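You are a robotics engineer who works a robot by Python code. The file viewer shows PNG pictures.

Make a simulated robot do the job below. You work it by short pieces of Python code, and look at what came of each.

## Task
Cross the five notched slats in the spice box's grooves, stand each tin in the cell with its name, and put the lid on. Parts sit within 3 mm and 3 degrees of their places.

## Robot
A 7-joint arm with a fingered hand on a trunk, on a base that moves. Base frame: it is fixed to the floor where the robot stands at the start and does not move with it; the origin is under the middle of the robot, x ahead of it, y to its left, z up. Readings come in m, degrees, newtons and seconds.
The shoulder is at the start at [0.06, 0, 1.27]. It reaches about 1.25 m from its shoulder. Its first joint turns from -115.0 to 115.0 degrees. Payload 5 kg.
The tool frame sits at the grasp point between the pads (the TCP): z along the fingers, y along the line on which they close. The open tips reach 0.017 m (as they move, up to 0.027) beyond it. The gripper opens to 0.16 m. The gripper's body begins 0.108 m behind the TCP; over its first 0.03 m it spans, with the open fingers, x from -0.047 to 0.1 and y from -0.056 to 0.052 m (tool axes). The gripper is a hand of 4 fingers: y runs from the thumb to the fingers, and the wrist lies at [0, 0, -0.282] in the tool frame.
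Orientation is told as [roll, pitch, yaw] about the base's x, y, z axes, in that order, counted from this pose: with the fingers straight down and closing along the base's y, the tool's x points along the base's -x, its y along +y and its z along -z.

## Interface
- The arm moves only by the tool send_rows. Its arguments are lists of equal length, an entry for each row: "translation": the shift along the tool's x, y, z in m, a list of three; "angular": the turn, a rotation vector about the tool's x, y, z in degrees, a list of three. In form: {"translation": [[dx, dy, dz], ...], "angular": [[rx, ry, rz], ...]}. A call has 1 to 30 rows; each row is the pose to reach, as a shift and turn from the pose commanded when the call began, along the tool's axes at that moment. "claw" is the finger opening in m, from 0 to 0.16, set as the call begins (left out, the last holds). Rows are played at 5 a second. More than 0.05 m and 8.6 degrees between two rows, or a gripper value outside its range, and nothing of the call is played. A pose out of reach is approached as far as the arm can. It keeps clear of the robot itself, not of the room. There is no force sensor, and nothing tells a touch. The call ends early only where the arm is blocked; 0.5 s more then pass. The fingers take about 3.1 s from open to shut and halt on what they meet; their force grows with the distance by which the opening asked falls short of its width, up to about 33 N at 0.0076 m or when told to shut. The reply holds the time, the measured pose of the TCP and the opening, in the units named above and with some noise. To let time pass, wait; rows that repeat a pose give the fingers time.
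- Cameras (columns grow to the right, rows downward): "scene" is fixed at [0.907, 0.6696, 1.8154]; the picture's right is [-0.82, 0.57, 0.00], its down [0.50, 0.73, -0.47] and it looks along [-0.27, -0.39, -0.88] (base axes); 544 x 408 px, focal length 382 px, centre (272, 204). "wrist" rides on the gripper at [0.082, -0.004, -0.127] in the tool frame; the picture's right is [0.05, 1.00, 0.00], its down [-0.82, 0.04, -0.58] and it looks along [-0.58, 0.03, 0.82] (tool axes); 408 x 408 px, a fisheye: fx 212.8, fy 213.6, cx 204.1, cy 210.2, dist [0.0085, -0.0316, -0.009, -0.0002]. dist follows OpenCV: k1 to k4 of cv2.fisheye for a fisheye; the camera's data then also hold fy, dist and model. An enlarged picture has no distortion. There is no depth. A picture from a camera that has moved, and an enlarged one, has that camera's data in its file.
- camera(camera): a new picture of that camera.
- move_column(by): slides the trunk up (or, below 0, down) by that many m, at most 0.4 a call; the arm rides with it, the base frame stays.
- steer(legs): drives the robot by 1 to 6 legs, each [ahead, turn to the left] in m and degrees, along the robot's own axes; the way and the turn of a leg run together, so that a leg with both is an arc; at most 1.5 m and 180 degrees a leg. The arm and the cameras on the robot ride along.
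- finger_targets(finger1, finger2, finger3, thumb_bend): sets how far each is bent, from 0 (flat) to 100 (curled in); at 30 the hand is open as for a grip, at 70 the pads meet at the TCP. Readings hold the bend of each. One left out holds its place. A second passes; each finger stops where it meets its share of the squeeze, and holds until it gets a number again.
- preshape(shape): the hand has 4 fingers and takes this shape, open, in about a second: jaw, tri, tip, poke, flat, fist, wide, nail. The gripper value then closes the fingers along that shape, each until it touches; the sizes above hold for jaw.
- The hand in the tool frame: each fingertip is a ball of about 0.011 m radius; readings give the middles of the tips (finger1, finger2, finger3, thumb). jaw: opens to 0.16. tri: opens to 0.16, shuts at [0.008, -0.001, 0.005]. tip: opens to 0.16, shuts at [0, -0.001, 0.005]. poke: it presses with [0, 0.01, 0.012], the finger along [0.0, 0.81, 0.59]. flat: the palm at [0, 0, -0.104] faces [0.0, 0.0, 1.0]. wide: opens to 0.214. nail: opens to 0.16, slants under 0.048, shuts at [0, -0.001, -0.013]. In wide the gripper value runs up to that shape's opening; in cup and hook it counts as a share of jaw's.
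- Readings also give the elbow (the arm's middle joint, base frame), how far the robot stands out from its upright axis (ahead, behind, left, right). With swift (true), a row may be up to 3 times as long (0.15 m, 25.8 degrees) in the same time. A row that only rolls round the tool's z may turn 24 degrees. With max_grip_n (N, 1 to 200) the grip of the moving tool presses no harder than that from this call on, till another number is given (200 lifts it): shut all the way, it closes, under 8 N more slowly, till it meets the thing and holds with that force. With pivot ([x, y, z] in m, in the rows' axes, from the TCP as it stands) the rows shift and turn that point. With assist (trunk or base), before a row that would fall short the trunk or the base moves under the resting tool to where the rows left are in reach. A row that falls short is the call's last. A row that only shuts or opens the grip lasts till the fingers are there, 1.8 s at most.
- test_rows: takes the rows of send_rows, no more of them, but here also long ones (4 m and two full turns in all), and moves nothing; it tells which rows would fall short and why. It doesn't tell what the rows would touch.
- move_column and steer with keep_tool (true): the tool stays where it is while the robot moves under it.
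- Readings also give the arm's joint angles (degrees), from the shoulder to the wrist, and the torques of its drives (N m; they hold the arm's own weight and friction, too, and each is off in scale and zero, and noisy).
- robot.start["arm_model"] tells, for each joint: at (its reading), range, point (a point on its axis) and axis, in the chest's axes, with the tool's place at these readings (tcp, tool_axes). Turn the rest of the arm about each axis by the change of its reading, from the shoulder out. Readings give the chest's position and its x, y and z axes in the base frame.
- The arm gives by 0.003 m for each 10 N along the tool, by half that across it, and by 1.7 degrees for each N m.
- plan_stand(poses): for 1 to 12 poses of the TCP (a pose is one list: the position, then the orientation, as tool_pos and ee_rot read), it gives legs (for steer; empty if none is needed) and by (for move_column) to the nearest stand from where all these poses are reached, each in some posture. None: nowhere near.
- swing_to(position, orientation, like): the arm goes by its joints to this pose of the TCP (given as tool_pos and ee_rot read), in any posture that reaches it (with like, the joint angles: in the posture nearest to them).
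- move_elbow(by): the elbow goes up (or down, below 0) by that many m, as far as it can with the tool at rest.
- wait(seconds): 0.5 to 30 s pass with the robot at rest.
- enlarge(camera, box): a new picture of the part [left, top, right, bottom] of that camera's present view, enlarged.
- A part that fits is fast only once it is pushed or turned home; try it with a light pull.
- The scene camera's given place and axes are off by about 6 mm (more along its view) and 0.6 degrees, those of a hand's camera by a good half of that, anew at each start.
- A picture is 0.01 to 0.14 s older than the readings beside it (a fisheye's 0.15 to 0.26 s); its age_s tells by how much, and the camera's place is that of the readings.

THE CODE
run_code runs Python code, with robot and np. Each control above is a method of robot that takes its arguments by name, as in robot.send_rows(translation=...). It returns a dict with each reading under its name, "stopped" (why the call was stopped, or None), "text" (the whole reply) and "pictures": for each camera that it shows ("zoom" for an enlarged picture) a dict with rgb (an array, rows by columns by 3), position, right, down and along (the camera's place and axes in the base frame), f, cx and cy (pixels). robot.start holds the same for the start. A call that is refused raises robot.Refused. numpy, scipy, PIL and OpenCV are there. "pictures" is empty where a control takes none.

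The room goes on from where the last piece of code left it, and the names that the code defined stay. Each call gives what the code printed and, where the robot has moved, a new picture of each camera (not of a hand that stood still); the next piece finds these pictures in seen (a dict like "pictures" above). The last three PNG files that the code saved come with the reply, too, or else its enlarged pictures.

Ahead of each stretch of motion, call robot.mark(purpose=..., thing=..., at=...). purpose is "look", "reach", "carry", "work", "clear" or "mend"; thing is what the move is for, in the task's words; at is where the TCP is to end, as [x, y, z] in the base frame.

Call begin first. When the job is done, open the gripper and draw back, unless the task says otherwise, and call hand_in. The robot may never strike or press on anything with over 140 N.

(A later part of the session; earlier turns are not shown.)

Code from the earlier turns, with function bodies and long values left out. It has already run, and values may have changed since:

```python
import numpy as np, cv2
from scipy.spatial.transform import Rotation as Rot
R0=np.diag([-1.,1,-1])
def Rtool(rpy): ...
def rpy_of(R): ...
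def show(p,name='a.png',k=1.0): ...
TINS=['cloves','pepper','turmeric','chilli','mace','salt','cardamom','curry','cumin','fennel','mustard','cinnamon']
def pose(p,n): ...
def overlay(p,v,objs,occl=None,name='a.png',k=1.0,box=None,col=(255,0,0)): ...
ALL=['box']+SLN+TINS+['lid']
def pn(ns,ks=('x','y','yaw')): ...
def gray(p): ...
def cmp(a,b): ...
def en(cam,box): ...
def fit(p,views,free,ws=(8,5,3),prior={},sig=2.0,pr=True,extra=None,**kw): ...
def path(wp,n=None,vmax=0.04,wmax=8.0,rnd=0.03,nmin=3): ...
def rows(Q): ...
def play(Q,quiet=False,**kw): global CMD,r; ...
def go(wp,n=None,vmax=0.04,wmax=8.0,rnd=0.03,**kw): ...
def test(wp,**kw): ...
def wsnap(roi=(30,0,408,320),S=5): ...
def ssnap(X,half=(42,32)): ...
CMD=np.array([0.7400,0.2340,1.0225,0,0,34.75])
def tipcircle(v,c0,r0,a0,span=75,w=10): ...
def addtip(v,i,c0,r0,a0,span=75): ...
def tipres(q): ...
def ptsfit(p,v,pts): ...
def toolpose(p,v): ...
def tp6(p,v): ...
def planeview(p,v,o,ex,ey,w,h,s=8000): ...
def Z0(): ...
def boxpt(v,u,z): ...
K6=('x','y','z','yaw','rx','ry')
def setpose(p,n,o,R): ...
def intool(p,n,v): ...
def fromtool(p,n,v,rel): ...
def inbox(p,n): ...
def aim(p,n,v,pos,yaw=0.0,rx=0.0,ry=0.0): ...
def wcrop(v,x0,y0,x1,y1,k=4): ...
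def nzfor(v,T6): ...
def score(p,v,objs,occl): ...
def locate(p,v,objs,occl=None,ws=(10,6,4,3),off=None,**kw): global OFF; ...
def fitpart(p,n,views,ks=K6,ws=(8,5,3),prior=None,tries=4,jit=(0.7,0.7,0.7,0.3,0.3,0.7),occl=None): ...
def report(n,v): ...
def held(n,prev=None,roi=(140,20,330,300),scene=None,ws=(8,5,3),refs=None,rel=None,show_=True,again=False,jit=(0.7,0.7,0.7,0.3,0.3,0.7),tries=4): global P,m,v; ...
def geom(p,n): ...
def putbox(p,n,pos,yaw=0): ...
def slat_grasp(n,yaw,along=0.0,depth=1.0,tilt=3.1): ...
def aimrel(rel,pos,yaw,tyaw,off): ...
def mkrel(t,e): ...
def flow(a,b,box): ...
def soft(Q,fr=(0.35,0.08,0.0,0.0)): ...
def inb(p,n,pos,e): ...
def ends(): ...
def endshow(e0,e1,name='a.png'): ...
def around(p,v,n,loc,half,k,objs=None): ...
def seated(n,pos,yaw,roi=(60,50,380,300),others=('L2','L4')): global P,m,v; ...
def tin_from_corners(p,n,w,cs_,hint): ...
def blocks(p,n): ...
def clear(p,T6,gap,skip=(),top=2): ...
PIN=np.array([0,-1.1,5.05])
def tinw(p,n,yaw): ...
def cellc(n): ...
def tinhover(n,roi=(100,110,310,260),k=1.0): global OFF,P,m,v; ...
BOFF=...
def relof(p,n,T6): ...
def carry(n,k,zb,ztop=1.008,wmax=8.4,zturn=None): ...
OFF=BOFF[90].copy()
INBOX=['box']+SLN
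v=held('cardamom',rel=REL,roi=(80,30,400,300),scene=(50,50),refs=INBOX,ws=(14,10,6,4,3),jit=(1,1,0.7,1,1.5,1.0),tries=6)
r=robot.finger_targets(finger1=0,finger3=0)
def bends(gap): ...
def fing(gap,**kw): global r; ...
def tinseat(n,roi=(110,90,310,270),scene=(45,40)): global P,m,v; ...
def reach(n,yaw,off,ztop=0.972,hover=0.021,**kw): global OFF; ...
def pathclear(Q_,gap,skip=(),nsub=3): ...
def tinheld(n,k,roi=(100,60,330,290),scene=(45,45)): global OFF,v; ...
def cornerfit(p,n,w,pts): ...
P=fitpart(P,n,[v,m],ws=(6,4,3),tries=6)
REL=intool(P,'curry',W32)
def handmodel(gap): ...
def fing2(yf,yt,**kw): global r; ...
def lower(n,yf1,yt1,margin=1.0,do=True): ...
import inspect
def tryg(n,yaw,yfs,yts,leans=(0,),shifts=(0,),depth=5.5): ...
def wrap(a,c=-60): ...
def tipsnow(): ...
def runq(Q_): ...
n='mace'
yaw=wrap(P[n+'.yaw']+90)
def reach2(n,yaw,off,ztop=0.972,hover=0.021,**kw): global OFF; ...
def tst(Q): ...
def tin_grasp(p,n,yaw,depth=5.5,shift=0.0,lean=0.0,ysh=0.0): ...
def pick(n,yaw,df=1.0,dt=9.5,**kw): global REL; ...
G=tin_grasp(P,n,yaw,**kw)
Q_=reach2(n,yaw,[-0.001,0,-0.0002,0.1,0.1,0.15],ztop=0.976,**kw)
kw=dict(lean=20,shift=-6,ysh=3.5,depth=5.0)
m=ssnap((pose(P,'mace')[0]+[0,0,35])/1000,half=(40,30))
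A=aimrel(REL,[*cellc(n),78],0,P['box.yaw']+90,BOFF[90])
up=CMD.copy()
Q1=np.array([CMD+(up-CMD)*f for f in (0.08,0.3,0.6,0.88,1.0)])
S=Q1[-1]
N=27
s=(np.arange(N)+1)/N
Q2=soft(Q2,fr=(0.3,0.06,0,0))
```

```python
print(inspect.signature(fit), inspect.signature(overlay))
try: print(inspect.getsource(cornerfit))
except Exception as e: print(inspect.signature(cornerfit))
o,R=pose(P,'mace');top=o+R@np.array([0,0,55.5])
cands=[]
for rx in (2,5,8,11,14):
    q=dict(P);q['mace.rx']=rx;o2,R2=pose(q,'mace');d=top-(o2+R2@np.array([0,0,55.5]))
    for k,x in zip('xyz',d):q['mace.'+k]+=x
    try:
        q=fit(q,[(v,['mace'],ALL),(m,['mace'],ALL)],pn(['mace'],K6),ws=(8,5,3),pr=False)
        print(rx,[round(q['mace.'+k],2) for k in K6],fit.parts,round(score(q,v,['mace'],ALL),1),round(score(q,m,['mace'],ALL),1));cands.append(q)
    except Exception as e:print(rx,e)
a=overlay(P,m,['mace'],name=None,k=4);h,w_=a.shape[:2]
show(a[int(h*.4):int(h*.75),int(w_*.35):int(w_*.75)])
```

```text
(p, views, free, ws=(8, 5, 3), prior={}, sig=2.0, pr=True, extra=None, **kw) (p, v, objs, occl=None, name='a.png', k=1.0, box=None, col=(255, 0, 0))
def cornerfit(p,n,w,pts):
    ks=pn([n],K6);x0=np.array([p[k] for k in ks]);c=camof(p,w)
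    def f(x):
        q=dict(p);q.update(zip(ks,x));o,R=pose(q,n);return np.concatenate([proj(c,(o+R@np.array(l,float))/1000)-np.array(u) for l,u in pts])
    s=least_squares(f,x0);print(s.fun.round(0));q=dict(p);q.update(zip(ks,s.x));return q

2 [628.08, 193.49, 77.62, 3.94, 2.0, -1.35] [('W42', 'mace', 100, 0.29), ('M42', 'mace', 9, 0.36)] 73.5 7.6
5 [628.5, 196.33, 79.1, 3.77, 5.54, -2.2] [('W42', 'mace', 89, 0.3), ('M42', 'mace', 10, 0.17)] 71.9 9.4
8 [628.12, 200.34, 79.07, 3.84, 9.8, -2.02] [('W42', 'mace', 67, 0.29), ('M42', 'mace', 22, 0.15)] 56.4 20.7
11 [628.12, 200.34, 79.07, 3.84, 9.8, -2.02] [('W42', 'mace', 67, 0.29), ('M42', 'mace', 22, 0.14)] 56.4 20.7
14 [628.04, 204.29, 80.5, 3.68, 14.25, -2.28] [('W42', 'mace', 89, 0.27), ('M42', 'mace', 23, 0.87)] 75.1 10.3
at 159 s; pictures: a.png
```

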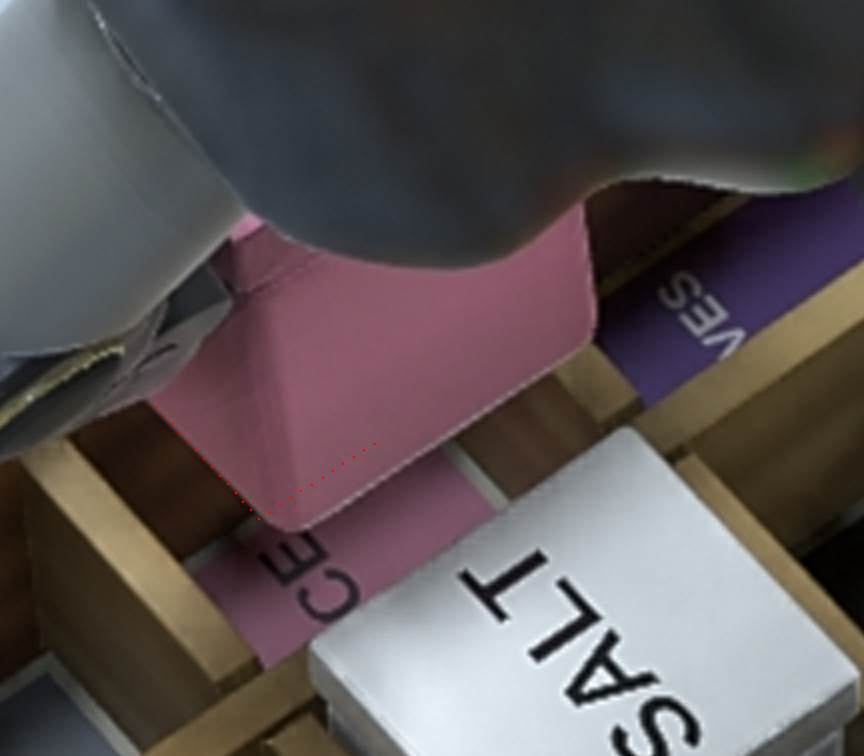

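```python
P=dict(cands[2]);report('mace',v)
o,R=pose(P,'mace');Tp,TR=toolpose(P,v);t=np.array(r['fingertips'])*1000
for i in (1,3):print('tip in tin',(R.T@(Tp*1000+TR@t[i]-o)).round(1))
a=overlay(P,m,['mace','salt','S5'],name=None,k=4);h,w_=a.shape[:2];a=a[int(h*.4):int(h*.75),int(w_*.35):int(w_*.75)]
b=overlay(P,v,['mace'],name=None,k=2.0);h,w_=b.shape[:2];b=b[int(h*.3):int(h*.3)+a.shape[0],int(w_*.22):int(w_*.66)]
show(np.hstack([a,b]))
print({k:round(x,2) for k,x in P.items() if not (k[0] in 'WM' and k[1].isdigit()) and not any(k.startswith(t_+'.') for t_ in TINS)})
```

```text
in box [9.98, -81.59, 79.07] [9.8, -2.02, -0.28]
in tool [-18.05, -7.75, 50.38] [29.97, 4.21, -89.29]
tip in tin [-32.5   7.1  49.4]
tip in tin [35.5  6.  45.7]
{'z0': 860.69, 'box.x': 612.3, 'box.y': 281.0, 'box.yaw': 4.12, 'c0': 37.93, 'c1': 45.79, 'c2': 53.8, 'c3': 61.84, 'r0': 57.81, 'r1': 49.79, 'r2': 42.04, 'lm': 2.02, 'hf': 7.77, 'tl': 4.47, 'tw': 5.23, 'hr': 73.26, 'hl': 64.89, 'gw': 7.45, 'hs': 41.51, 'ts': 6.04, 'nw': 7.2, 'll': 224.26, 'ls': 168.71, 'ls2': 160.2, 'ht': 55.46, 'htl': 8.82, 'tov': 0.88, 'tb': 0.22, 'cs0': 0.53, 'cw0': -0.27, 'cs1': 0.04, 'cw1': 0.24, 'cs2': -0.09, 'cw2': -0.28, 'cs3': 0.38, 'cw3': -2.02, 'cs4': -1.82, 'cw4': -1.47, 'cs5': -2.28, 'cw5': -5.12, 'V0.n0': 0.06, 'V0.n1': 0.01, 'V0.n2': -0.02, 'V0.n3': 0.23, 'V0.n4': -0.08, 'V0.n5': 0.16, 'S1.x': 613.17, 'S1.y': 265.01, 'S1.yaw': 94.11, 'L2.x': np.float64(647.9), 'L2.y': np.float64(284.17), 'L2.yaw': np.float64(4.12), 'S3.x': 609.3, 'S3.y': 324.87, 'S3.yaw': 94.42, 'L4.x': np.float64(592.26), 'L4.y': np.float64(279.89), 'L4.yaw': np.float64(4.11), 'S5.x': 616.67, 'S5.y': 213.58, 'S5.yaw': 94.46, 'lid.x': 675.63, 'lid.y': 510.38, 'lid.yaw': 94.15, 'lid.z': 20.21, 'lid.h': 7.16, 'lid.a': 181.03, 'lid.b': 236.8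, 'lid.w': 17.56, 'rf': 9.9, 'rt': 11.2, 'L2.z': np.float64(8.02), 'L2.rx': np.float64(-0.0), 'L2.ry': np.float64(0.03), 'bv': 0.45, 'L4.z': np.float64(8.02), 'L4.rx': np.float64(0.0), 'L4.ry': np.float64(-0.1), 'S1.z': 7.93, 'S1.rx': 0.03, 'S1.ry': -0.17, 'S3.z': 7.86, 'S3.rx': 0.06, 'S3.ry': -0.1, 'S5.z': 8.06, 'S5.rx': -0.02, 'S5.ry': -0.14}
at 159 s; pictures: a.png
```

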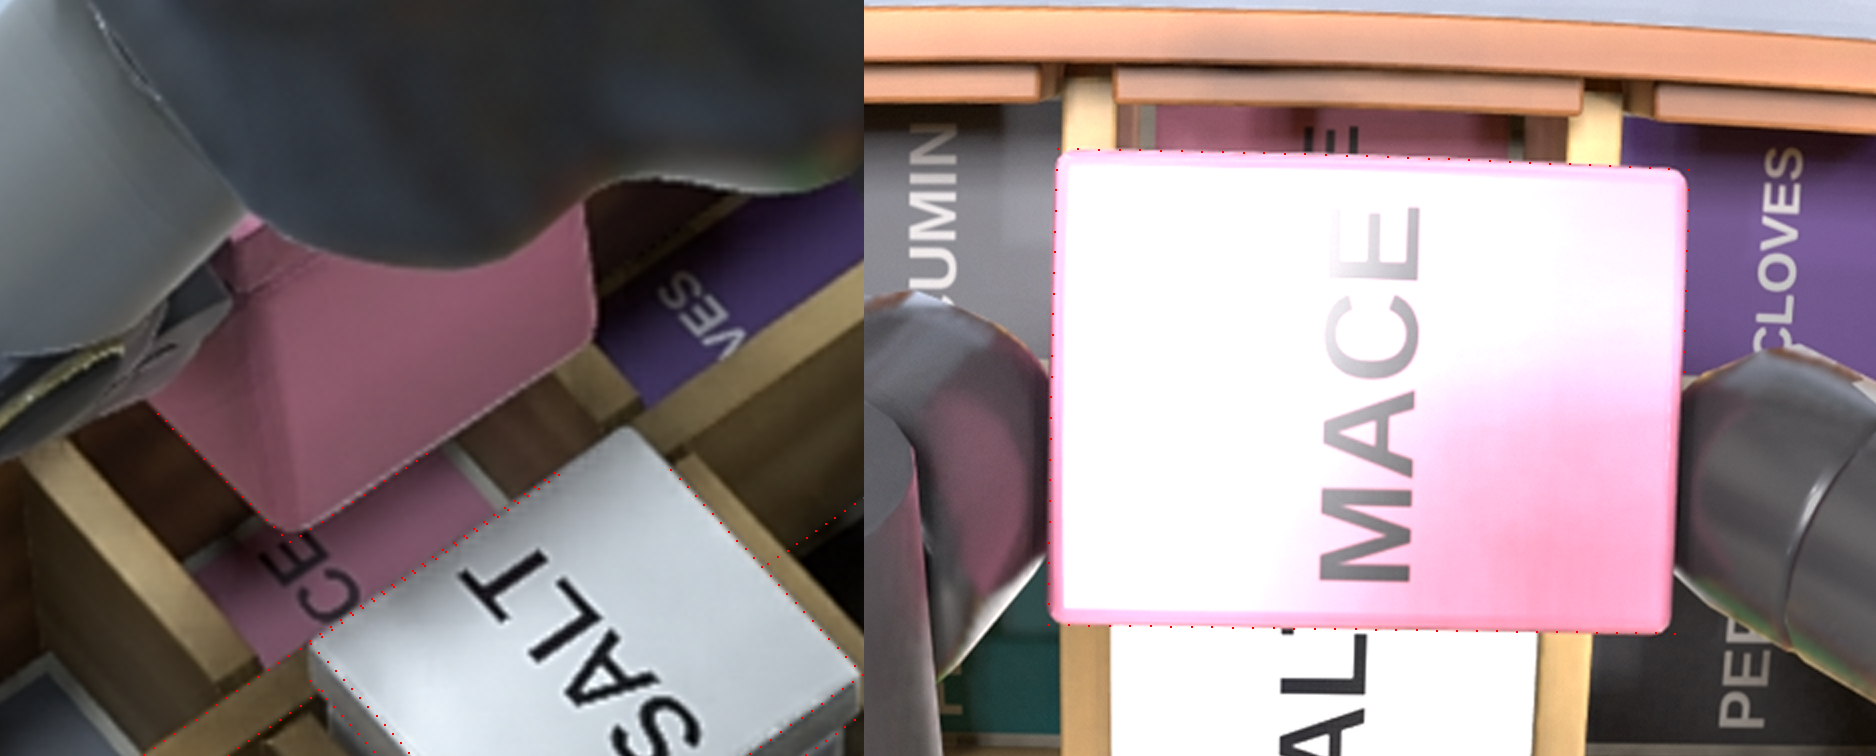

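```python
c=cellc('mace');off=tp6(P,v)-v['cmd'];g0=np.array(tipsnow());g1=np.array([37,43.5,6.3,4.0])
for zb in np.arange(9,50,0.5):
    A=aim(P,n,v,[*c,zb]);cc=min(clear(P,A+off,g0+(g1-g0)*s,skip=[n])[0] for s in (0,0.5,1))
    if cc[0]>=1.0:break
print(zb,cc,A.round(4))
W=[(77,4.5,9.8,-1.2),(73,1.0,9.8,-0.3),(66,0.2,9.8,0),(57,0.2,9.8,0),(50,0.2,9.8,0),(45,0.2,9.8,0),(41.5,0.2,9.2,0),(38,0.1,7.2,0),(34,0,4.7,0),(29,0,2.2,0),(24,0,0.6,0),((24+zb)/2-1,0,0,0),(zb,0,0,0)]
dv=inbox(P,n)[0][0]-c[0]
Q_=np.array([aim(P,n,v,[c[0]+dv*ry/-2.0,c[1]+uc,z],rx=rx,ry=ry) for z,uc,rx,ry in W])
print(Q_.round(4));print(tst(Q_));print([clear(P,q+off,g0,skip=[n])[0] for q in Q_[-5:]])
```

```text
16.0 (1.0, 'L2', 'thumb') [ 0.6214  0.2027  0.9304  4.5247 29.6796 95.1638]
[[ 0.6219  0.198   0.9921  3.0599 19.8967 94.6502]
 [ 0.622   0.1945  0.9882  4.017  19.8859 94.9759]
 [ 0.622   0.1937  0.9812  4.336  19.8811 95.0844]
 [ 0.622   0.1937  0.9722  4.336  19.8811 95.0844]
 [ 0.622   0.1937  0.9652  4.336  19.8811 95.0844]
 [ 0.622   0.1937  0.9602  4.336  19.8811 95.0844]
 [ 0.622   0.1943  0.9567  4.3467 20.481  95.0881]
 [ 0.6219  0.1961  0.9531  4.3833 22.4807 95.1015]
 [ 0.6217  0.1983  0.949   4.4304 24.9803 95.1205]
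 [ 0.6216  0.2006  0.9437  4.4796 27.48   95.1422]
 [ 0.6214  0.2021  0.9385  4.5122 29.0797 95.1576]
 [ 0.6214  0.2027  0.9334  4.5247 29.6796 95.1638]
 [ 0.6214  0.2027  0.9304  4.5247 29.6796 95.1638]]
every row is in reach
[(14.0, 'box', 'thumb'), (13.2, 'box', 'thumb'), (8.7, 'L2', 'thumb'), (3.8, 'L2', 'thumb'), (1.0, 'L2', 'thumb')]
at 159 s; pictures: scene, wrist
```

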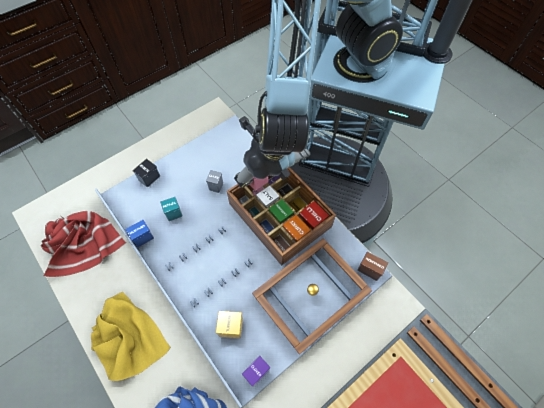

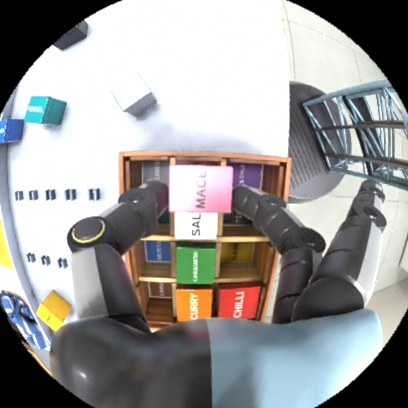

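```python
vprev=v;Pprev=dict(P);relm=intool(P,n,v)
play(Q_[:8],quiet=True)
OFF=off.copy()
v=held(n,rel=relm,roi=(100,90,330,290),scene=(45,45),refs=INBOX,ws=(10,6,4,3),jit=(1,1,0.7,1,1.5,1.0),tries=4,show_=False)
a=overlay(P,v,ALL,name=None,k=0.8);b=overlay(P,m,ALL,name=None,k=1.4);h=max(a.shape[0],b.shape[0]);show(np.hstack([np.pad(x,((0,h-x.shape[0]),(0,0),(0,0))) for x in (a,b)]))
o,R=pose(P,n);ob,Rb=pose(P,'box');print('top centre in box',(Rb.T@(o+R@np.array([0,0,55.5])-ob)).round(2),c)
```

```text
rows 8 t 161.0 stopped None cmd [0.6219, 0.1961, 0.9531, 4.3833, 22.4807, 95.1015] err [-0.3, -0.3, -1.6, -0.2, 0.0, 0.1] gap 0.1573
W43 noise [0.08, 0.13, -0.02, 1.47, 0.11, 1.86] sd [0.05, 0.07, 0.03, 0.08, 0.05, 0.12] [('box', 294, 0.6), ('S1', 63, 0.34), ('L2', 84, 0.65), ('S3', 31, 0.42), ('L4', 57, 1.39), ('S5', 11, 0.77), ('cardamom', 45, 0.94), ('salt', 72, 0.66)] off [ 0.1  -0.35 -0.47  0.02 -0.13  0.13]
mace x=626.99(0.68) y=194.72(0.61) z=46.89(0.95) yaw=3.95(0.30) rx=11.73(0.70) ry=-1.79(0.76) [('W43', 79, 0.19)]
in box [8.44, -87.12, 46.89] [11.73, -1.79, -0.17]
in tool [-15.79, -8.13, 41.76] [34.22, 5.57, -88.13]
top centre in box [  6.71 -98.39 101.21] [  7.88634259 -89.71795921]
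at 161 s; pictures: scene, wrist, a.png
```

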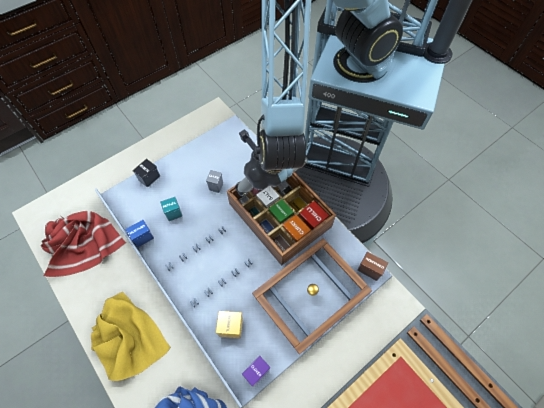

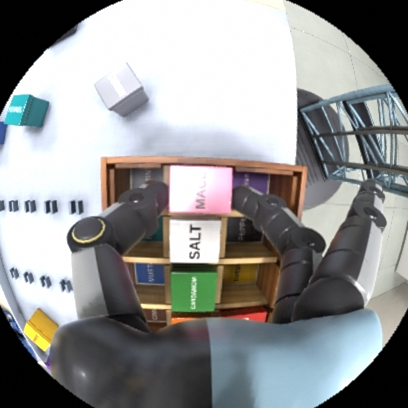

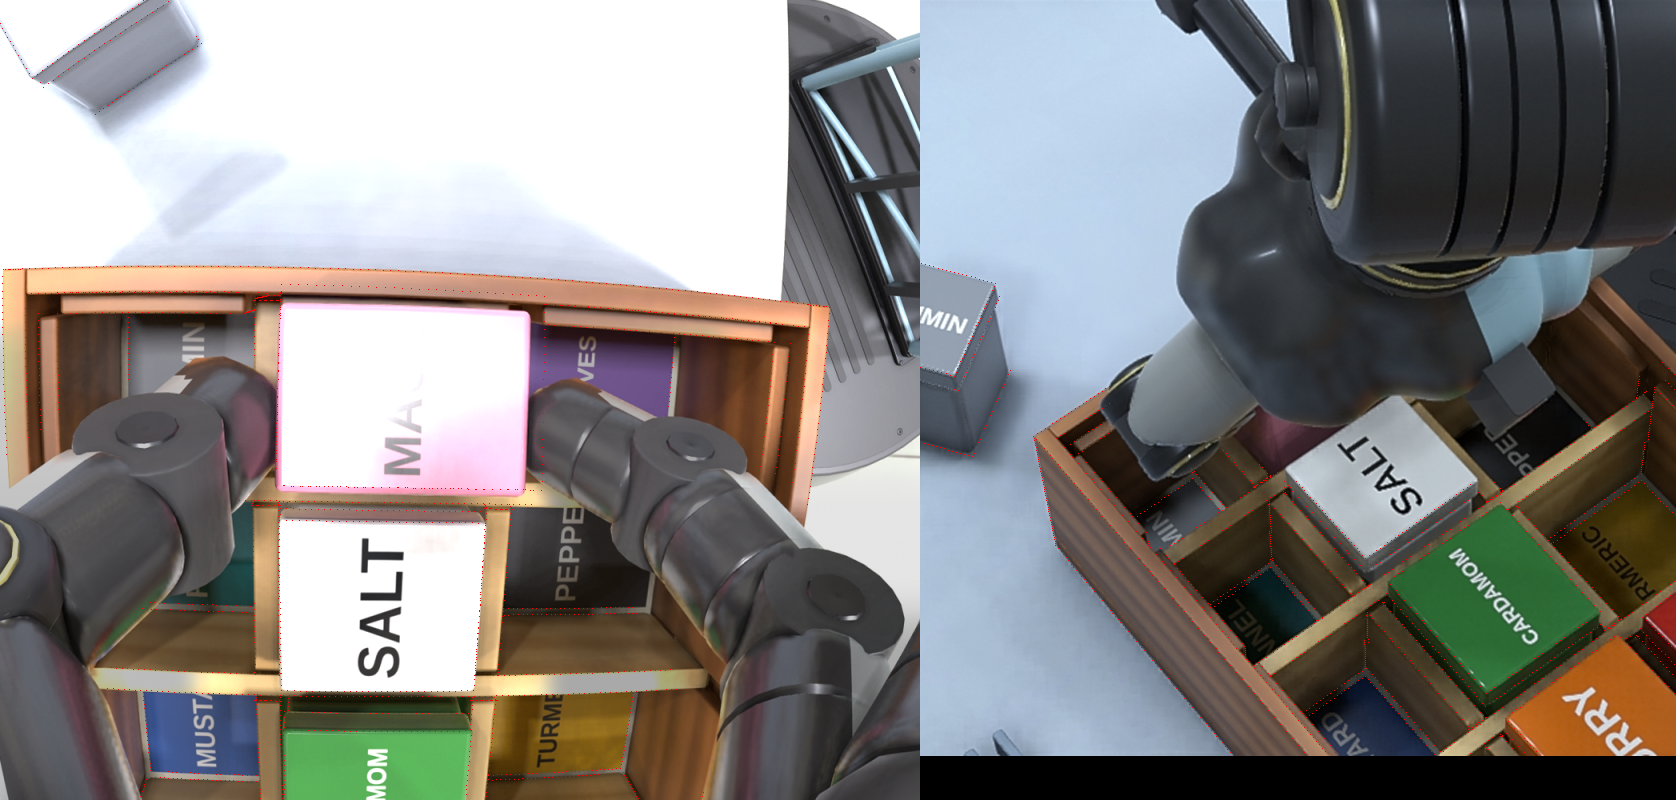

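```python
P=fromtool(P,n,v,relm)
q=fit(P,[(v,[n],ALL)],pn([n],K6),ws=(5,3),pr=False);print(fit.parts)
P=q;report(n,v)
o,R=pose(P,n);print('top centre in box',(Rb.T@(o+R@np.array([0,0,55.5])-ob)).round(2),c)
b=overlay(P,v,['mace'],name=None,k=2.0);h,w_=b.shape[:2];b=b[int(h*.3):int(h*.3)+756,int(w_*.22):int(w_*.66)]
a=overlay(P,m,['mace','S5'],name=None,k=4);h,w_=a.shape[:2];a=a[int(h*.4):int(h*.4)+756,int(w_*.3):int(w_*.7)]
show(np.hstack([a,b]))
```

```text
[('W43', 'mace', 69, 0.63)]
in box [13.64, -73.38, 45.42] [24.04, -6.57, -1.92]
in tool [-28.97, -13.28, 37.53] [46.86, 9.32, -84.64]
top centre in box [  7.08 -95.78  95.77] [  7.88634259 -89.71795921]
at 161 s; pictures: a.png
```

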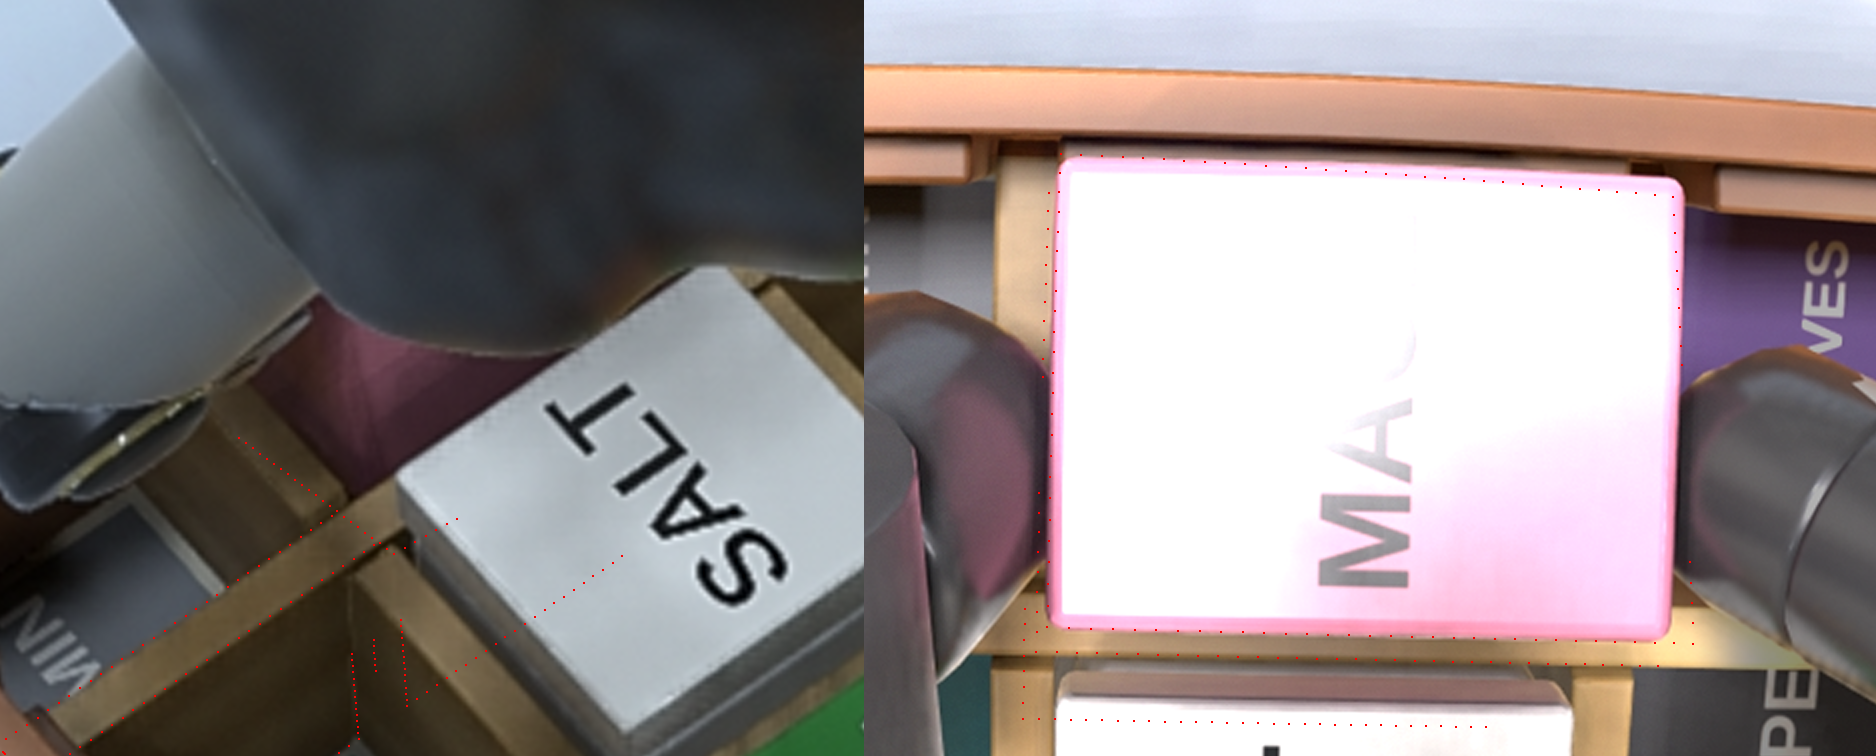

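```python
P=fromtool(P,n,v,relm)
play(Q_[8:],quiet=True)
robot.mark(purpose='clear',thing='mace tin',at=np.r_[CMD[:2],0.975].round(4).tolist());fing2(37,43.5)
tinseat('mace',roi=(110,110,310,280))
```

```text
rows 5 t 162.4 stopped None cmd [0.6214, 0.2027, 0.9304, 4.5247, 29.6796, 95.1638] err [-0.2, -0.1, -0.5, -0.1, 0.3, -0.1] gap 0.1574
t 163.5 asked 37 43.5 bend [0.0, 56.0, 0.0, 54.0] tips [[0.0301, 0.1283, -0.0184], [0.0004, 0.0382, 0.0068], [-0.0309, 0.1254, -0.0157], [-0.0006, -0.046, 0.0045]] gap now 62.2 None
W44 noise [-0.06, -0.12, -0.1, 1.8, -0.87, 1.47] sd [0.07, 0.07, 0.03, 0.06, 0.03, 0.12] [('box', 254, 0.33), ('S1', 77, 0.41), ('L2', 75, 0.6), ('L4', 54, 1.3), ('S5', 13, 0.98), ('salt', 71, 0.91)] off [ 0.53 -0.83 -0.84 -0.15  0.29 -0.07]
mace x=628.94(0.66) y=193.22(1.15) z=12.51(0.33) yaw=4.43(0.23) rx=2.79(1.30) ry=-1.85(0.75) [('W44', 77, 0.23)]
free fit: off centre [2.4  0.97 4.51] angles [ 2.79 -1.85  0.31]
mace x=626.23(0.06) y=194.16(0.07) yaw=4.92(0.23) [('W44', 76, 0.4)]
standing: off centre [-0.24  2.1  -0.  ] angles [0.  0.  0.8]
at 164 s; pictures: scene, wrist, a.png
```

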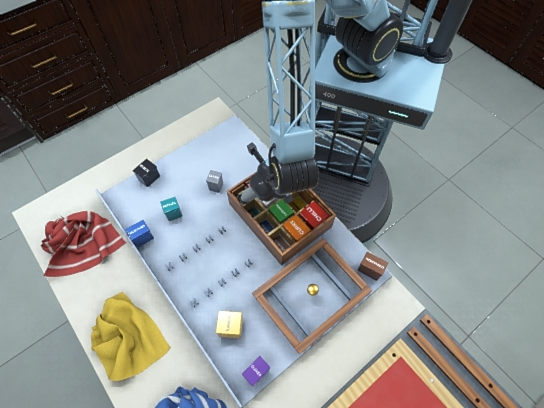

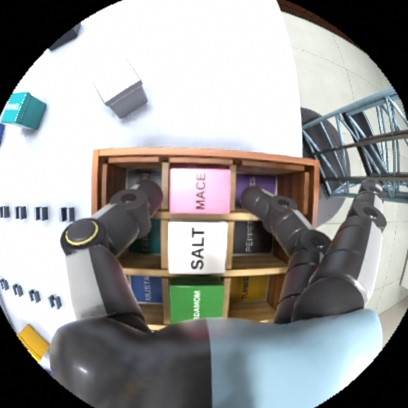

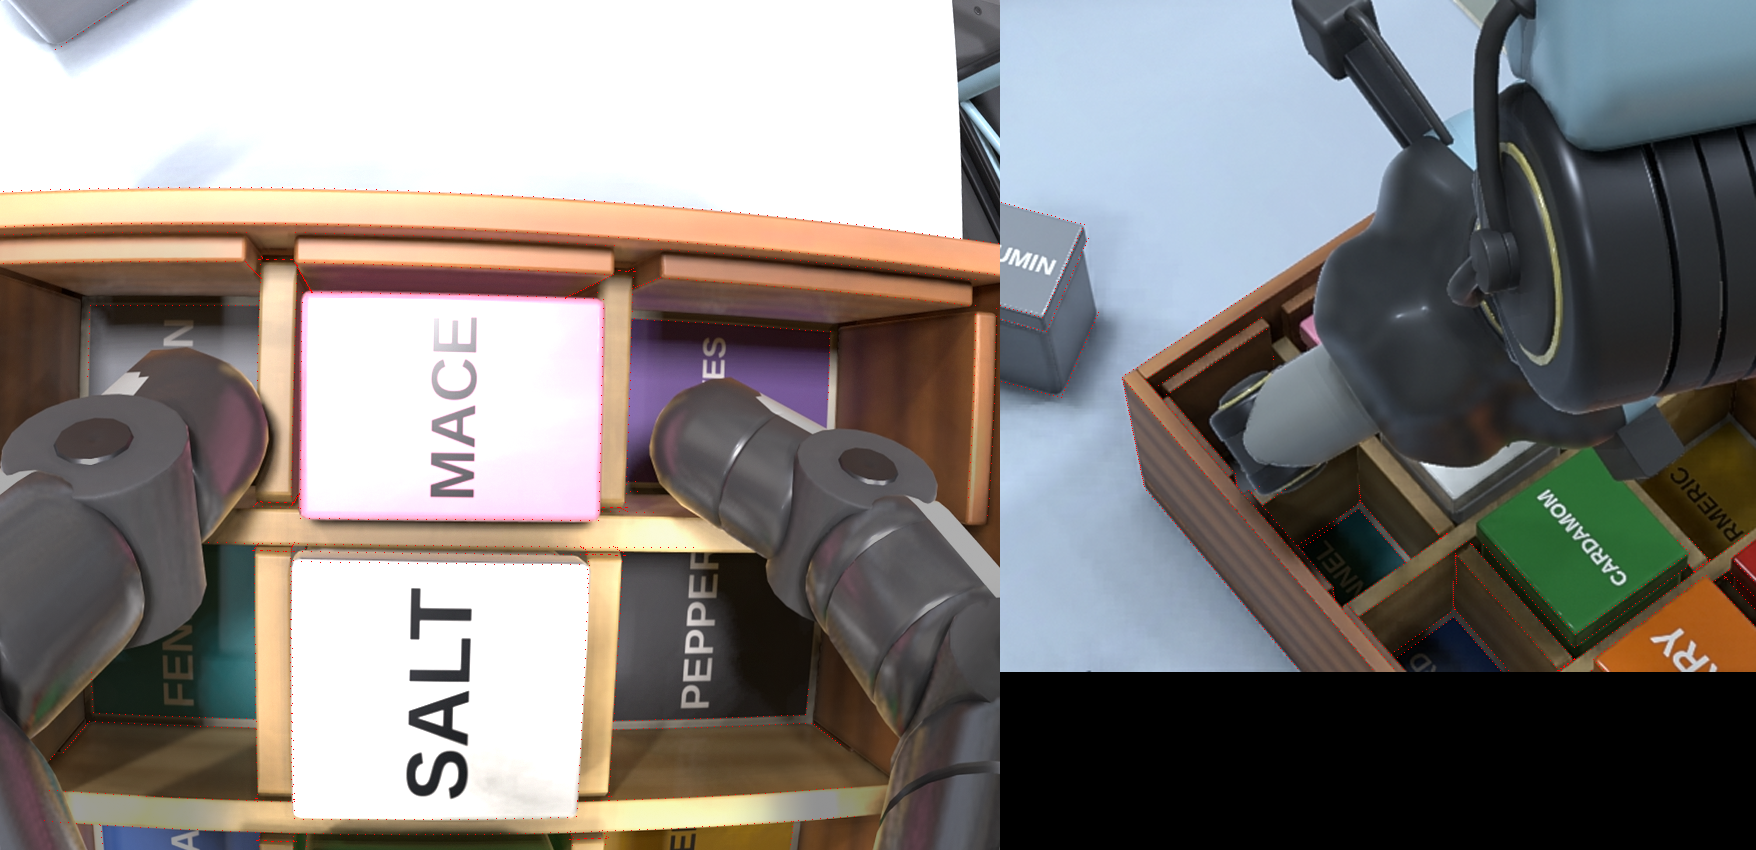

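```python
n='pepper';yaw=wrap(P[n+'.yaw']);kw=dict(ysh=2.0)
print(clear(P,tin_grasp(P,n,yaw,**kw),tipsnow(),top=3))
Q_=reach2(n,yaw,[0,-0.0003,-0.0002,0.1,0.1,0.1],ztop=0.976,**kw)
pathclear(Q_,tipsnow())
runq(Q_);tinhover(n)
```

```text
[(8.7, 'fennel', 'spare'), (9.0, 'pepper', 'finger'), (51.7, 'cumin', 'spare')]
[ 0.8599 -0.0336  0.9159  2.2243 -0.1    16.6004]
17 rows; least room [(6.1, 'L2', 'thumb', 1)] mid [(20.6, 'box', 'thumb', 3)]
rows 17 t 167.0 stopped None cmd [0.8599, -0.0336, 0.9369, 2.2243, -0.1, 16.6004] err [1.4, 0.4, -1.7, -0.0, 0.0, 0.2] gap 0.1625
  tips [[0.0301, 0.1283, -0.0184], [0.0, 0.0387, 0.0072], [-0.0309, 0.1254, -0.0157], [0.0006, -0.045, 0.0033]] bend [0.0, 56.0, 0.0, 54.0] 
  q [61.8, 39.4, 23.7, 97.6, -17.2, 47.8, -103.0] tau [-0.66, -38.65, 4.78, -11.78, 0.08, -0.27, -0.04] trunk [-0.495, 0.495]
scene: moved [ 0.11 -0.96  0.41] [('M45', 'pepper', 68, 0.4)]
W45 noise [0.08, -0.02, -0.0, 0.65, -0.46, 2.11] sd [0.09, 0.11, 0.1, 0.16, 0.1, 0.33] [('pepper', 82, 0.46), ('fennel', 10, 0.71), ('mustard', 7, 0.29)] off [ 0.13 -0.17 -0.05  0.26  0.06  0.12]
in box [224.93, -334.66, 0.0] [0.0, 0.0, 12.58]
in tool [0.22, -6.28, 76.0] [-2.48, -0.04, -179.98]
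at 167 s; pictures: scene, wrist, a.png
```

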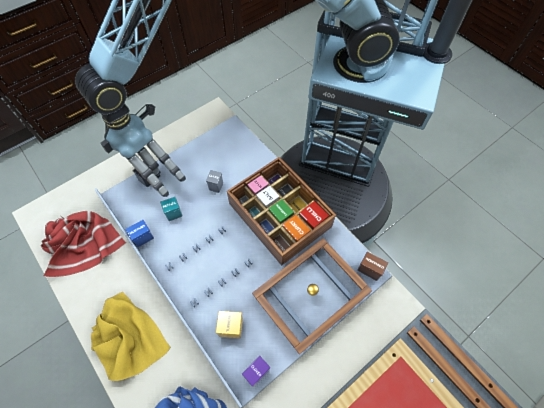

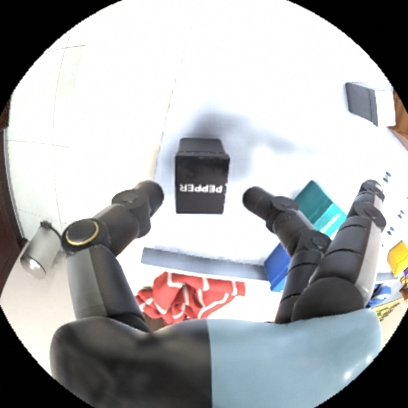

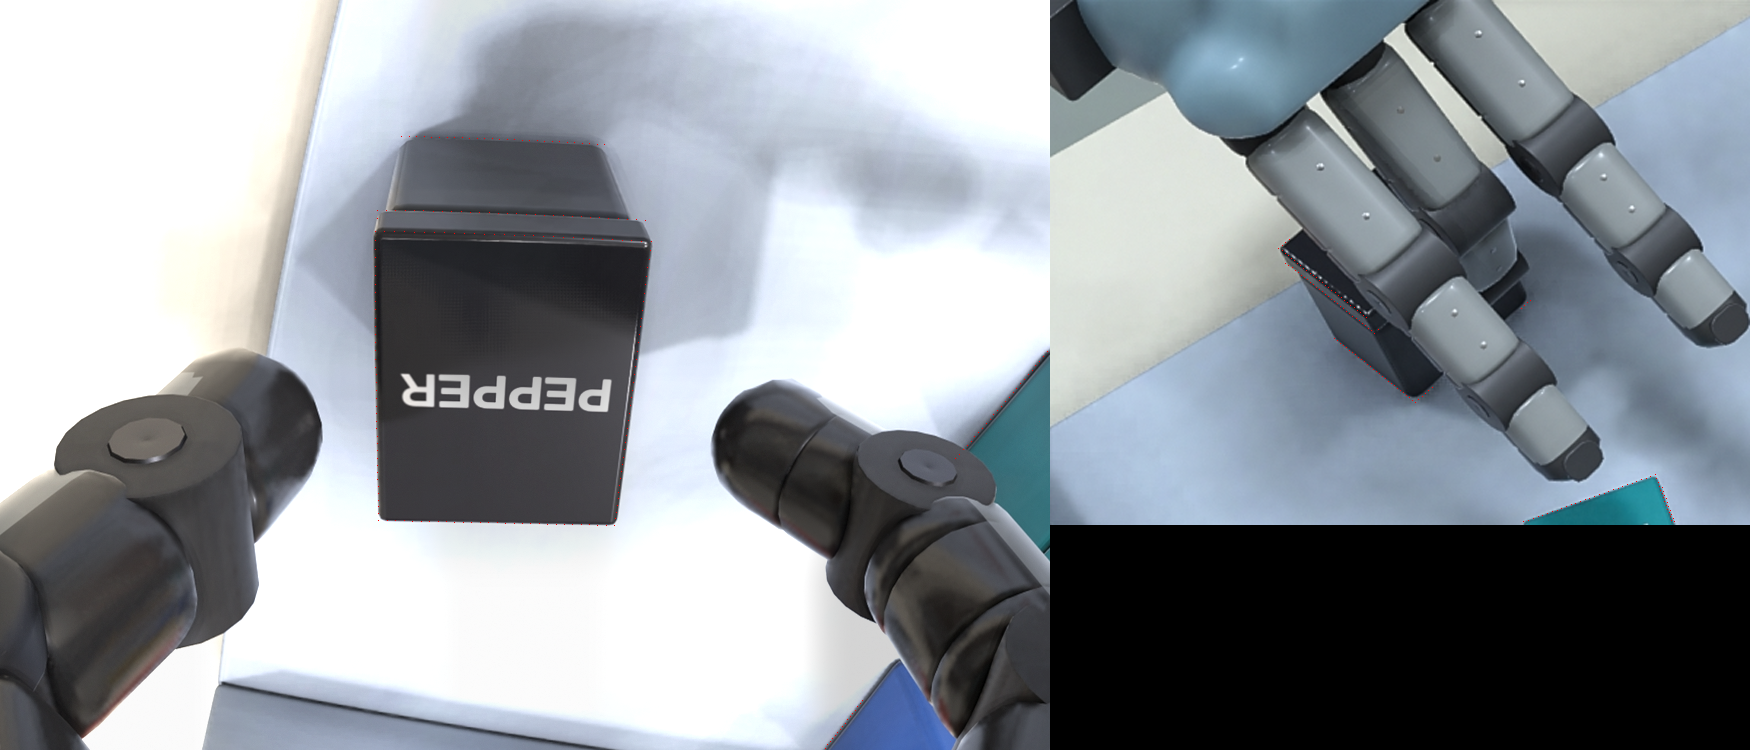

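```python
def boxcheck(names,k=1.0,free=True):
    global P,mb
    mb=ssnap(np.array([P['box.x']/1000,P['box.y']/1000,P['z0']/1000+0.05]),half=(62,62));mb['id']='MB%d'%np.random.randint(1e6)
    q=fit(P,[(mb,['box'],ALL)],['box.x','box.y','box.yaw'],ws=(6,4,3),pr=False);print('box moved',[round(q['box.'+k_]-P['box.'+k_],2) for k_ in ('x','y','yaw')],fit.parts)
    for n_ in names:
        q=fit(P,[(mb,[n_],ALL)],pn([n_]),ws=(6,4,3),pr=False);a,b=inbox(q,n_);s='%-9s standing %s yaw %.2f %s'%(n_,(a[:2]-cellc(n_)).round(2),b[2],fit.parts[0][2:])
        if free:
            q=fit(q,[(mb,[n_],ALL)],pn([n_],('x','y','z','yaw')),ws=(6,4,3),pr=False);a,b=inbox(q,n_);s+='  | z free %s'%(a-[*cellc(n_),8]).round(2)
        print(s)
    overlay(P,mb,ALL,name='c.png',k=k)
boxcheck(['cardamom','curry','chilli','salt','mace'])
```

```text
box moved [-0.07, -0.03, 0.01] [('MB721659', 'box', 1183, 0.24)]
cardamom  standing [0.38 0.39] yaw -0.43 (137, 0.19)  | z free [0.61 0.63 0.63]
curry     standing [1.17 0.22] yaw 0.70 (128, 0.22)  | z free [ 0.36 -0.51 -2.25]
chilli    standing [ 0.05 -0.85] yaw 1.93 (130, 0.24)  | z free [-1.08 -1.72 -2.69]
salt      standing [ 0.82 -0.9 ] yaw 0.03 (126, 0.43)  | z free [3.66 2.91 8.29]
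mace      standing [-0.25  2.02] yaw 0.73 (114, 0.26)  | z free [1.37 4.37 4.61]
at 167 s; pictures: c.png
```

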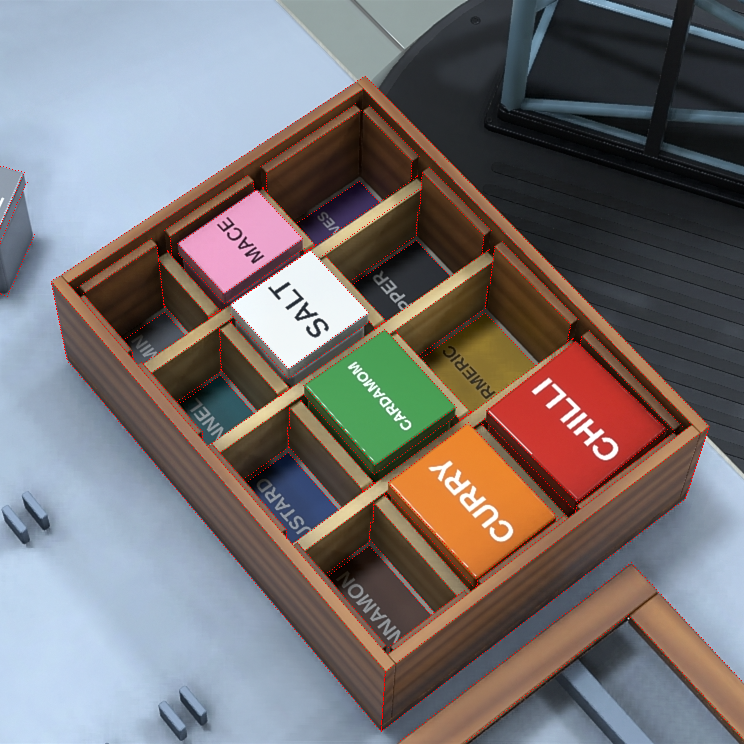

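```python
def gapnow(): return (r['fingertips'][1][1]-r['fingertips'][3][1])*1000-22
def pickcarry(n,yaw,k,zb,roi=(100,60,330,290),**kw):
    w=tinw(P,n,yaw);pick(n,yaw,**kw)
    if not (w-5<gapnow()<w+0.5): print('grip doubtful');return
    Q_=carry(n,k,zb);print(len(Q_));runq(Q_);tinheld(n,k,roi=roi)
pickcarry('pepper',yaw,0,68,**kw)
```

```text
rows 5 t 168.2 stopped None cmd [0.8597, -0.0337, 0.9158, 2.1968, -0.0294, 16.5775] err [-0.1, -0.5, -0.5, 0.0, -0.1, 0.2] gap 0.1625
t 169.4 asked 20.3 32.8 bend [0.0, 61.0, 0.0, 60.0] tips [[0.0301, 0.1283, -0.0184], [0.0001, 0.029, 0.0076], [-0.0309, 0.1254, -0.0157], [0.0005, -0.0342, 0.0038]] gap now 41.2 None
[ 0.5649  0.2407  0.9839  2.2243 -0.1     3.9707]
20
rows 20 t 173.5 stopped None cmd [0.5649, 0.2407, 0.9839, 2.2243, -0.1, 3.9707] err [-0.1, -1.6, -0.6, -0.2, 0.0, 0.4] gap 0.1538
  tips [[0.0301, 0.1283, -0.0184], [0.0007, 0.0263, 0.0067], [-0.0309, 0.1254, -0.0157], [-0.0001, -0.0357, 0.0028]] bend [0.0, 62.0, 0.0, 57.0] 
  q [42.1, 10.9, 31.2, 137.1, -6.8, 33.1, -65.3] tau [-0.05, -18.44, 1.89, -10.63, 0.23, -0.31, -0.07] trunk [-0.495, 0.495]
W46 noise [0.03, -0.09, -0.08, 0.07, -0.54, 1.36] sd [0.05, 0.04, 0.03, 0.06, 0.11, 0.1] [('box', 581, 0.44), ('S1', 35, 0.25), ('L2', 5, 1.62), ('S3', 53, 0.54), ('L4', 36, 0.91), ('S5', 37, 0.59), ('cardamom', 12, 0.2), ('curry', 43, 0.21), ('chilli', 80, 0.63), ('salt', 14, 0.16), ('mace', 21, 0.22)] off [-1.47 -2.84 -0.55 -0.13  0.15  0.33]
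pepper x=564.93(0.20) y=232.76(0.26) z=68.65(0.16) yaw=4.65(0.16) rx=-2.99(0.30) ry=-0.16(0.17) [('W46', 121, 0.36), ('M46', 96, 0.41)]
in box [-50.72, -44.71, 68.65] [-2.99, -0.16, 0.53]
in tool [-1.14, -7.18, 53.83] [-5.08, 0.2, 179.64]
off centre [ 1.19 -2.85] planned in tool [ 0.   -5.12 54.89]
at 174 s; pictures: scene, wrist, a.png
```

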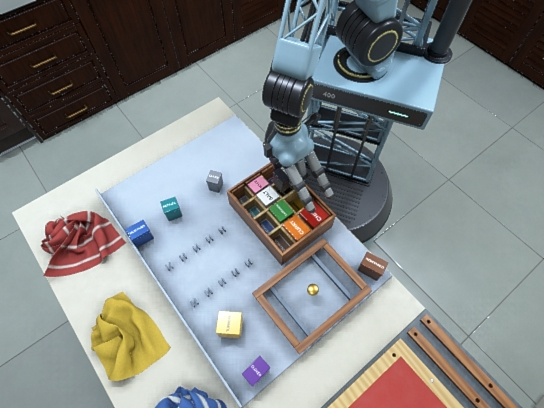

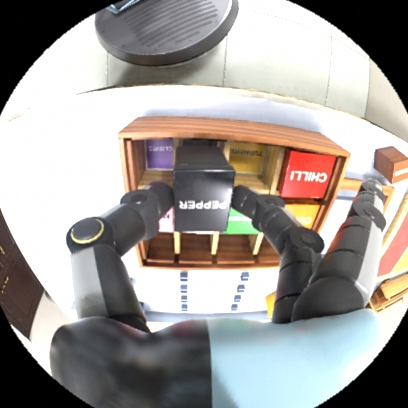

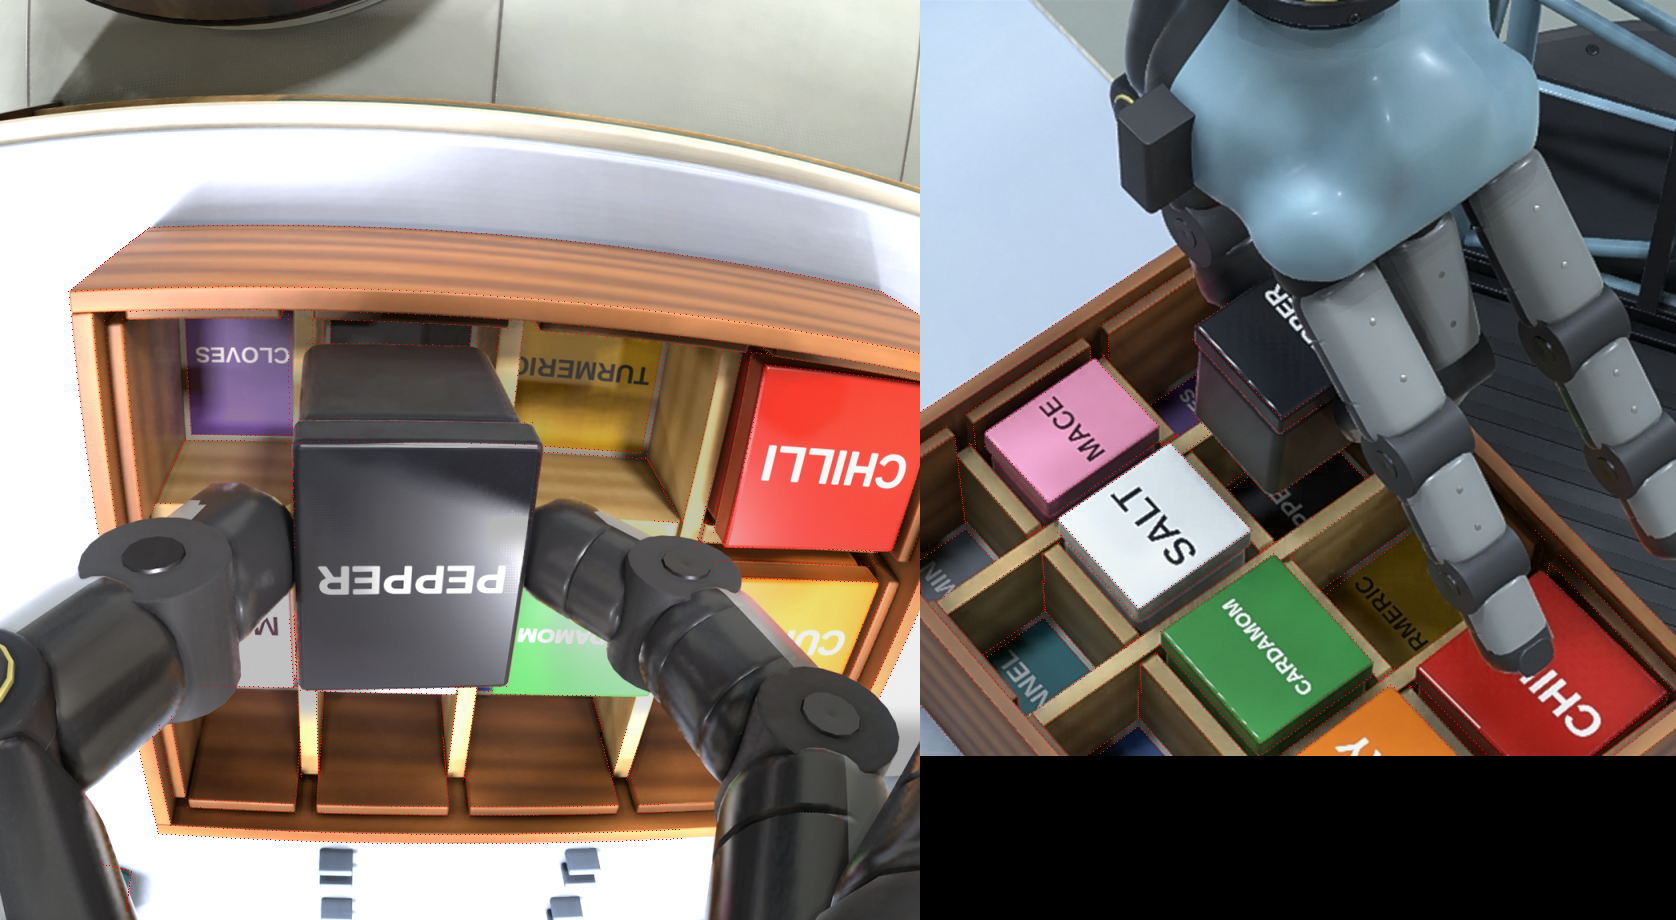

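```python
lower('pepper',35.0,39.5)
tinseat('pepper')
```

```text
release at 14.0 drop 6.0 (1.2, 'S5', 'thumb') [0.5639 0.2407 0.9295 5.2102 0.0988 3.4447]
rows 10 t 176.0 stopped None cmd [0.5639, 0.2407, 0.9295, 5.2102, 0.0988, 3.4447] err [-0.1, -1.0, -0.4, -0.0, 0.0, 0.4] gap 0.1538
t 176.8 asked 35.0 39.5 bend [0.0, 58.0, 0.0, 57.0] tips [[0.0301, 0.1283, -0.0184], [0.0006, 0.0353, 0.0071], [-0.0309, 0.1254, -0.0157], [-0.0001, -0.0357, 0.0028]] gap now 49.0 None
W47 noise [0.05, -0.01, -0.08, -0.27, -1.28, 0.21] sd [0.07, 0.05, 0.05, 0.06, 0.08, 0.11] [('box', 145, 0.56), ('S1', 22, 1.12), ('L2', 16, 0.49), ('S3', 25, 0.41), ('L4', 36, 1.1), ('S5', 26, 0.7), ('cardamom', 65, 0.46), ('chilli', 20, 1.78), ('salt', 59, 1.01), ('mace', 41, 0.45)] off [-1.5  -2.82 -0.2   0.03 -0.04  0.11]
pepper x=561.80(0.41) y=236.57(0.49) z=8.23(0.29) yaw=4.28(0.24) rx=0.23(0.57) ry=1.39(0.30) [('W47', 91, 0.22), ('M47', 64, 0.88)]
free fit: off centre [-1.65  1.17  0.23] angles [0.23 1.39 0.16]
pepper x=562.65(0.09) y=236.66(0.07) yaw=3.48(0.20) [('W47', 94, 0.71), ('M47', 64, 1.3)]
standing: off centre [-0.8  1.2 -0. ] angles [ 0.    0.   -0.64]
at 177 s; pictures: scene, wrist, a.png
```

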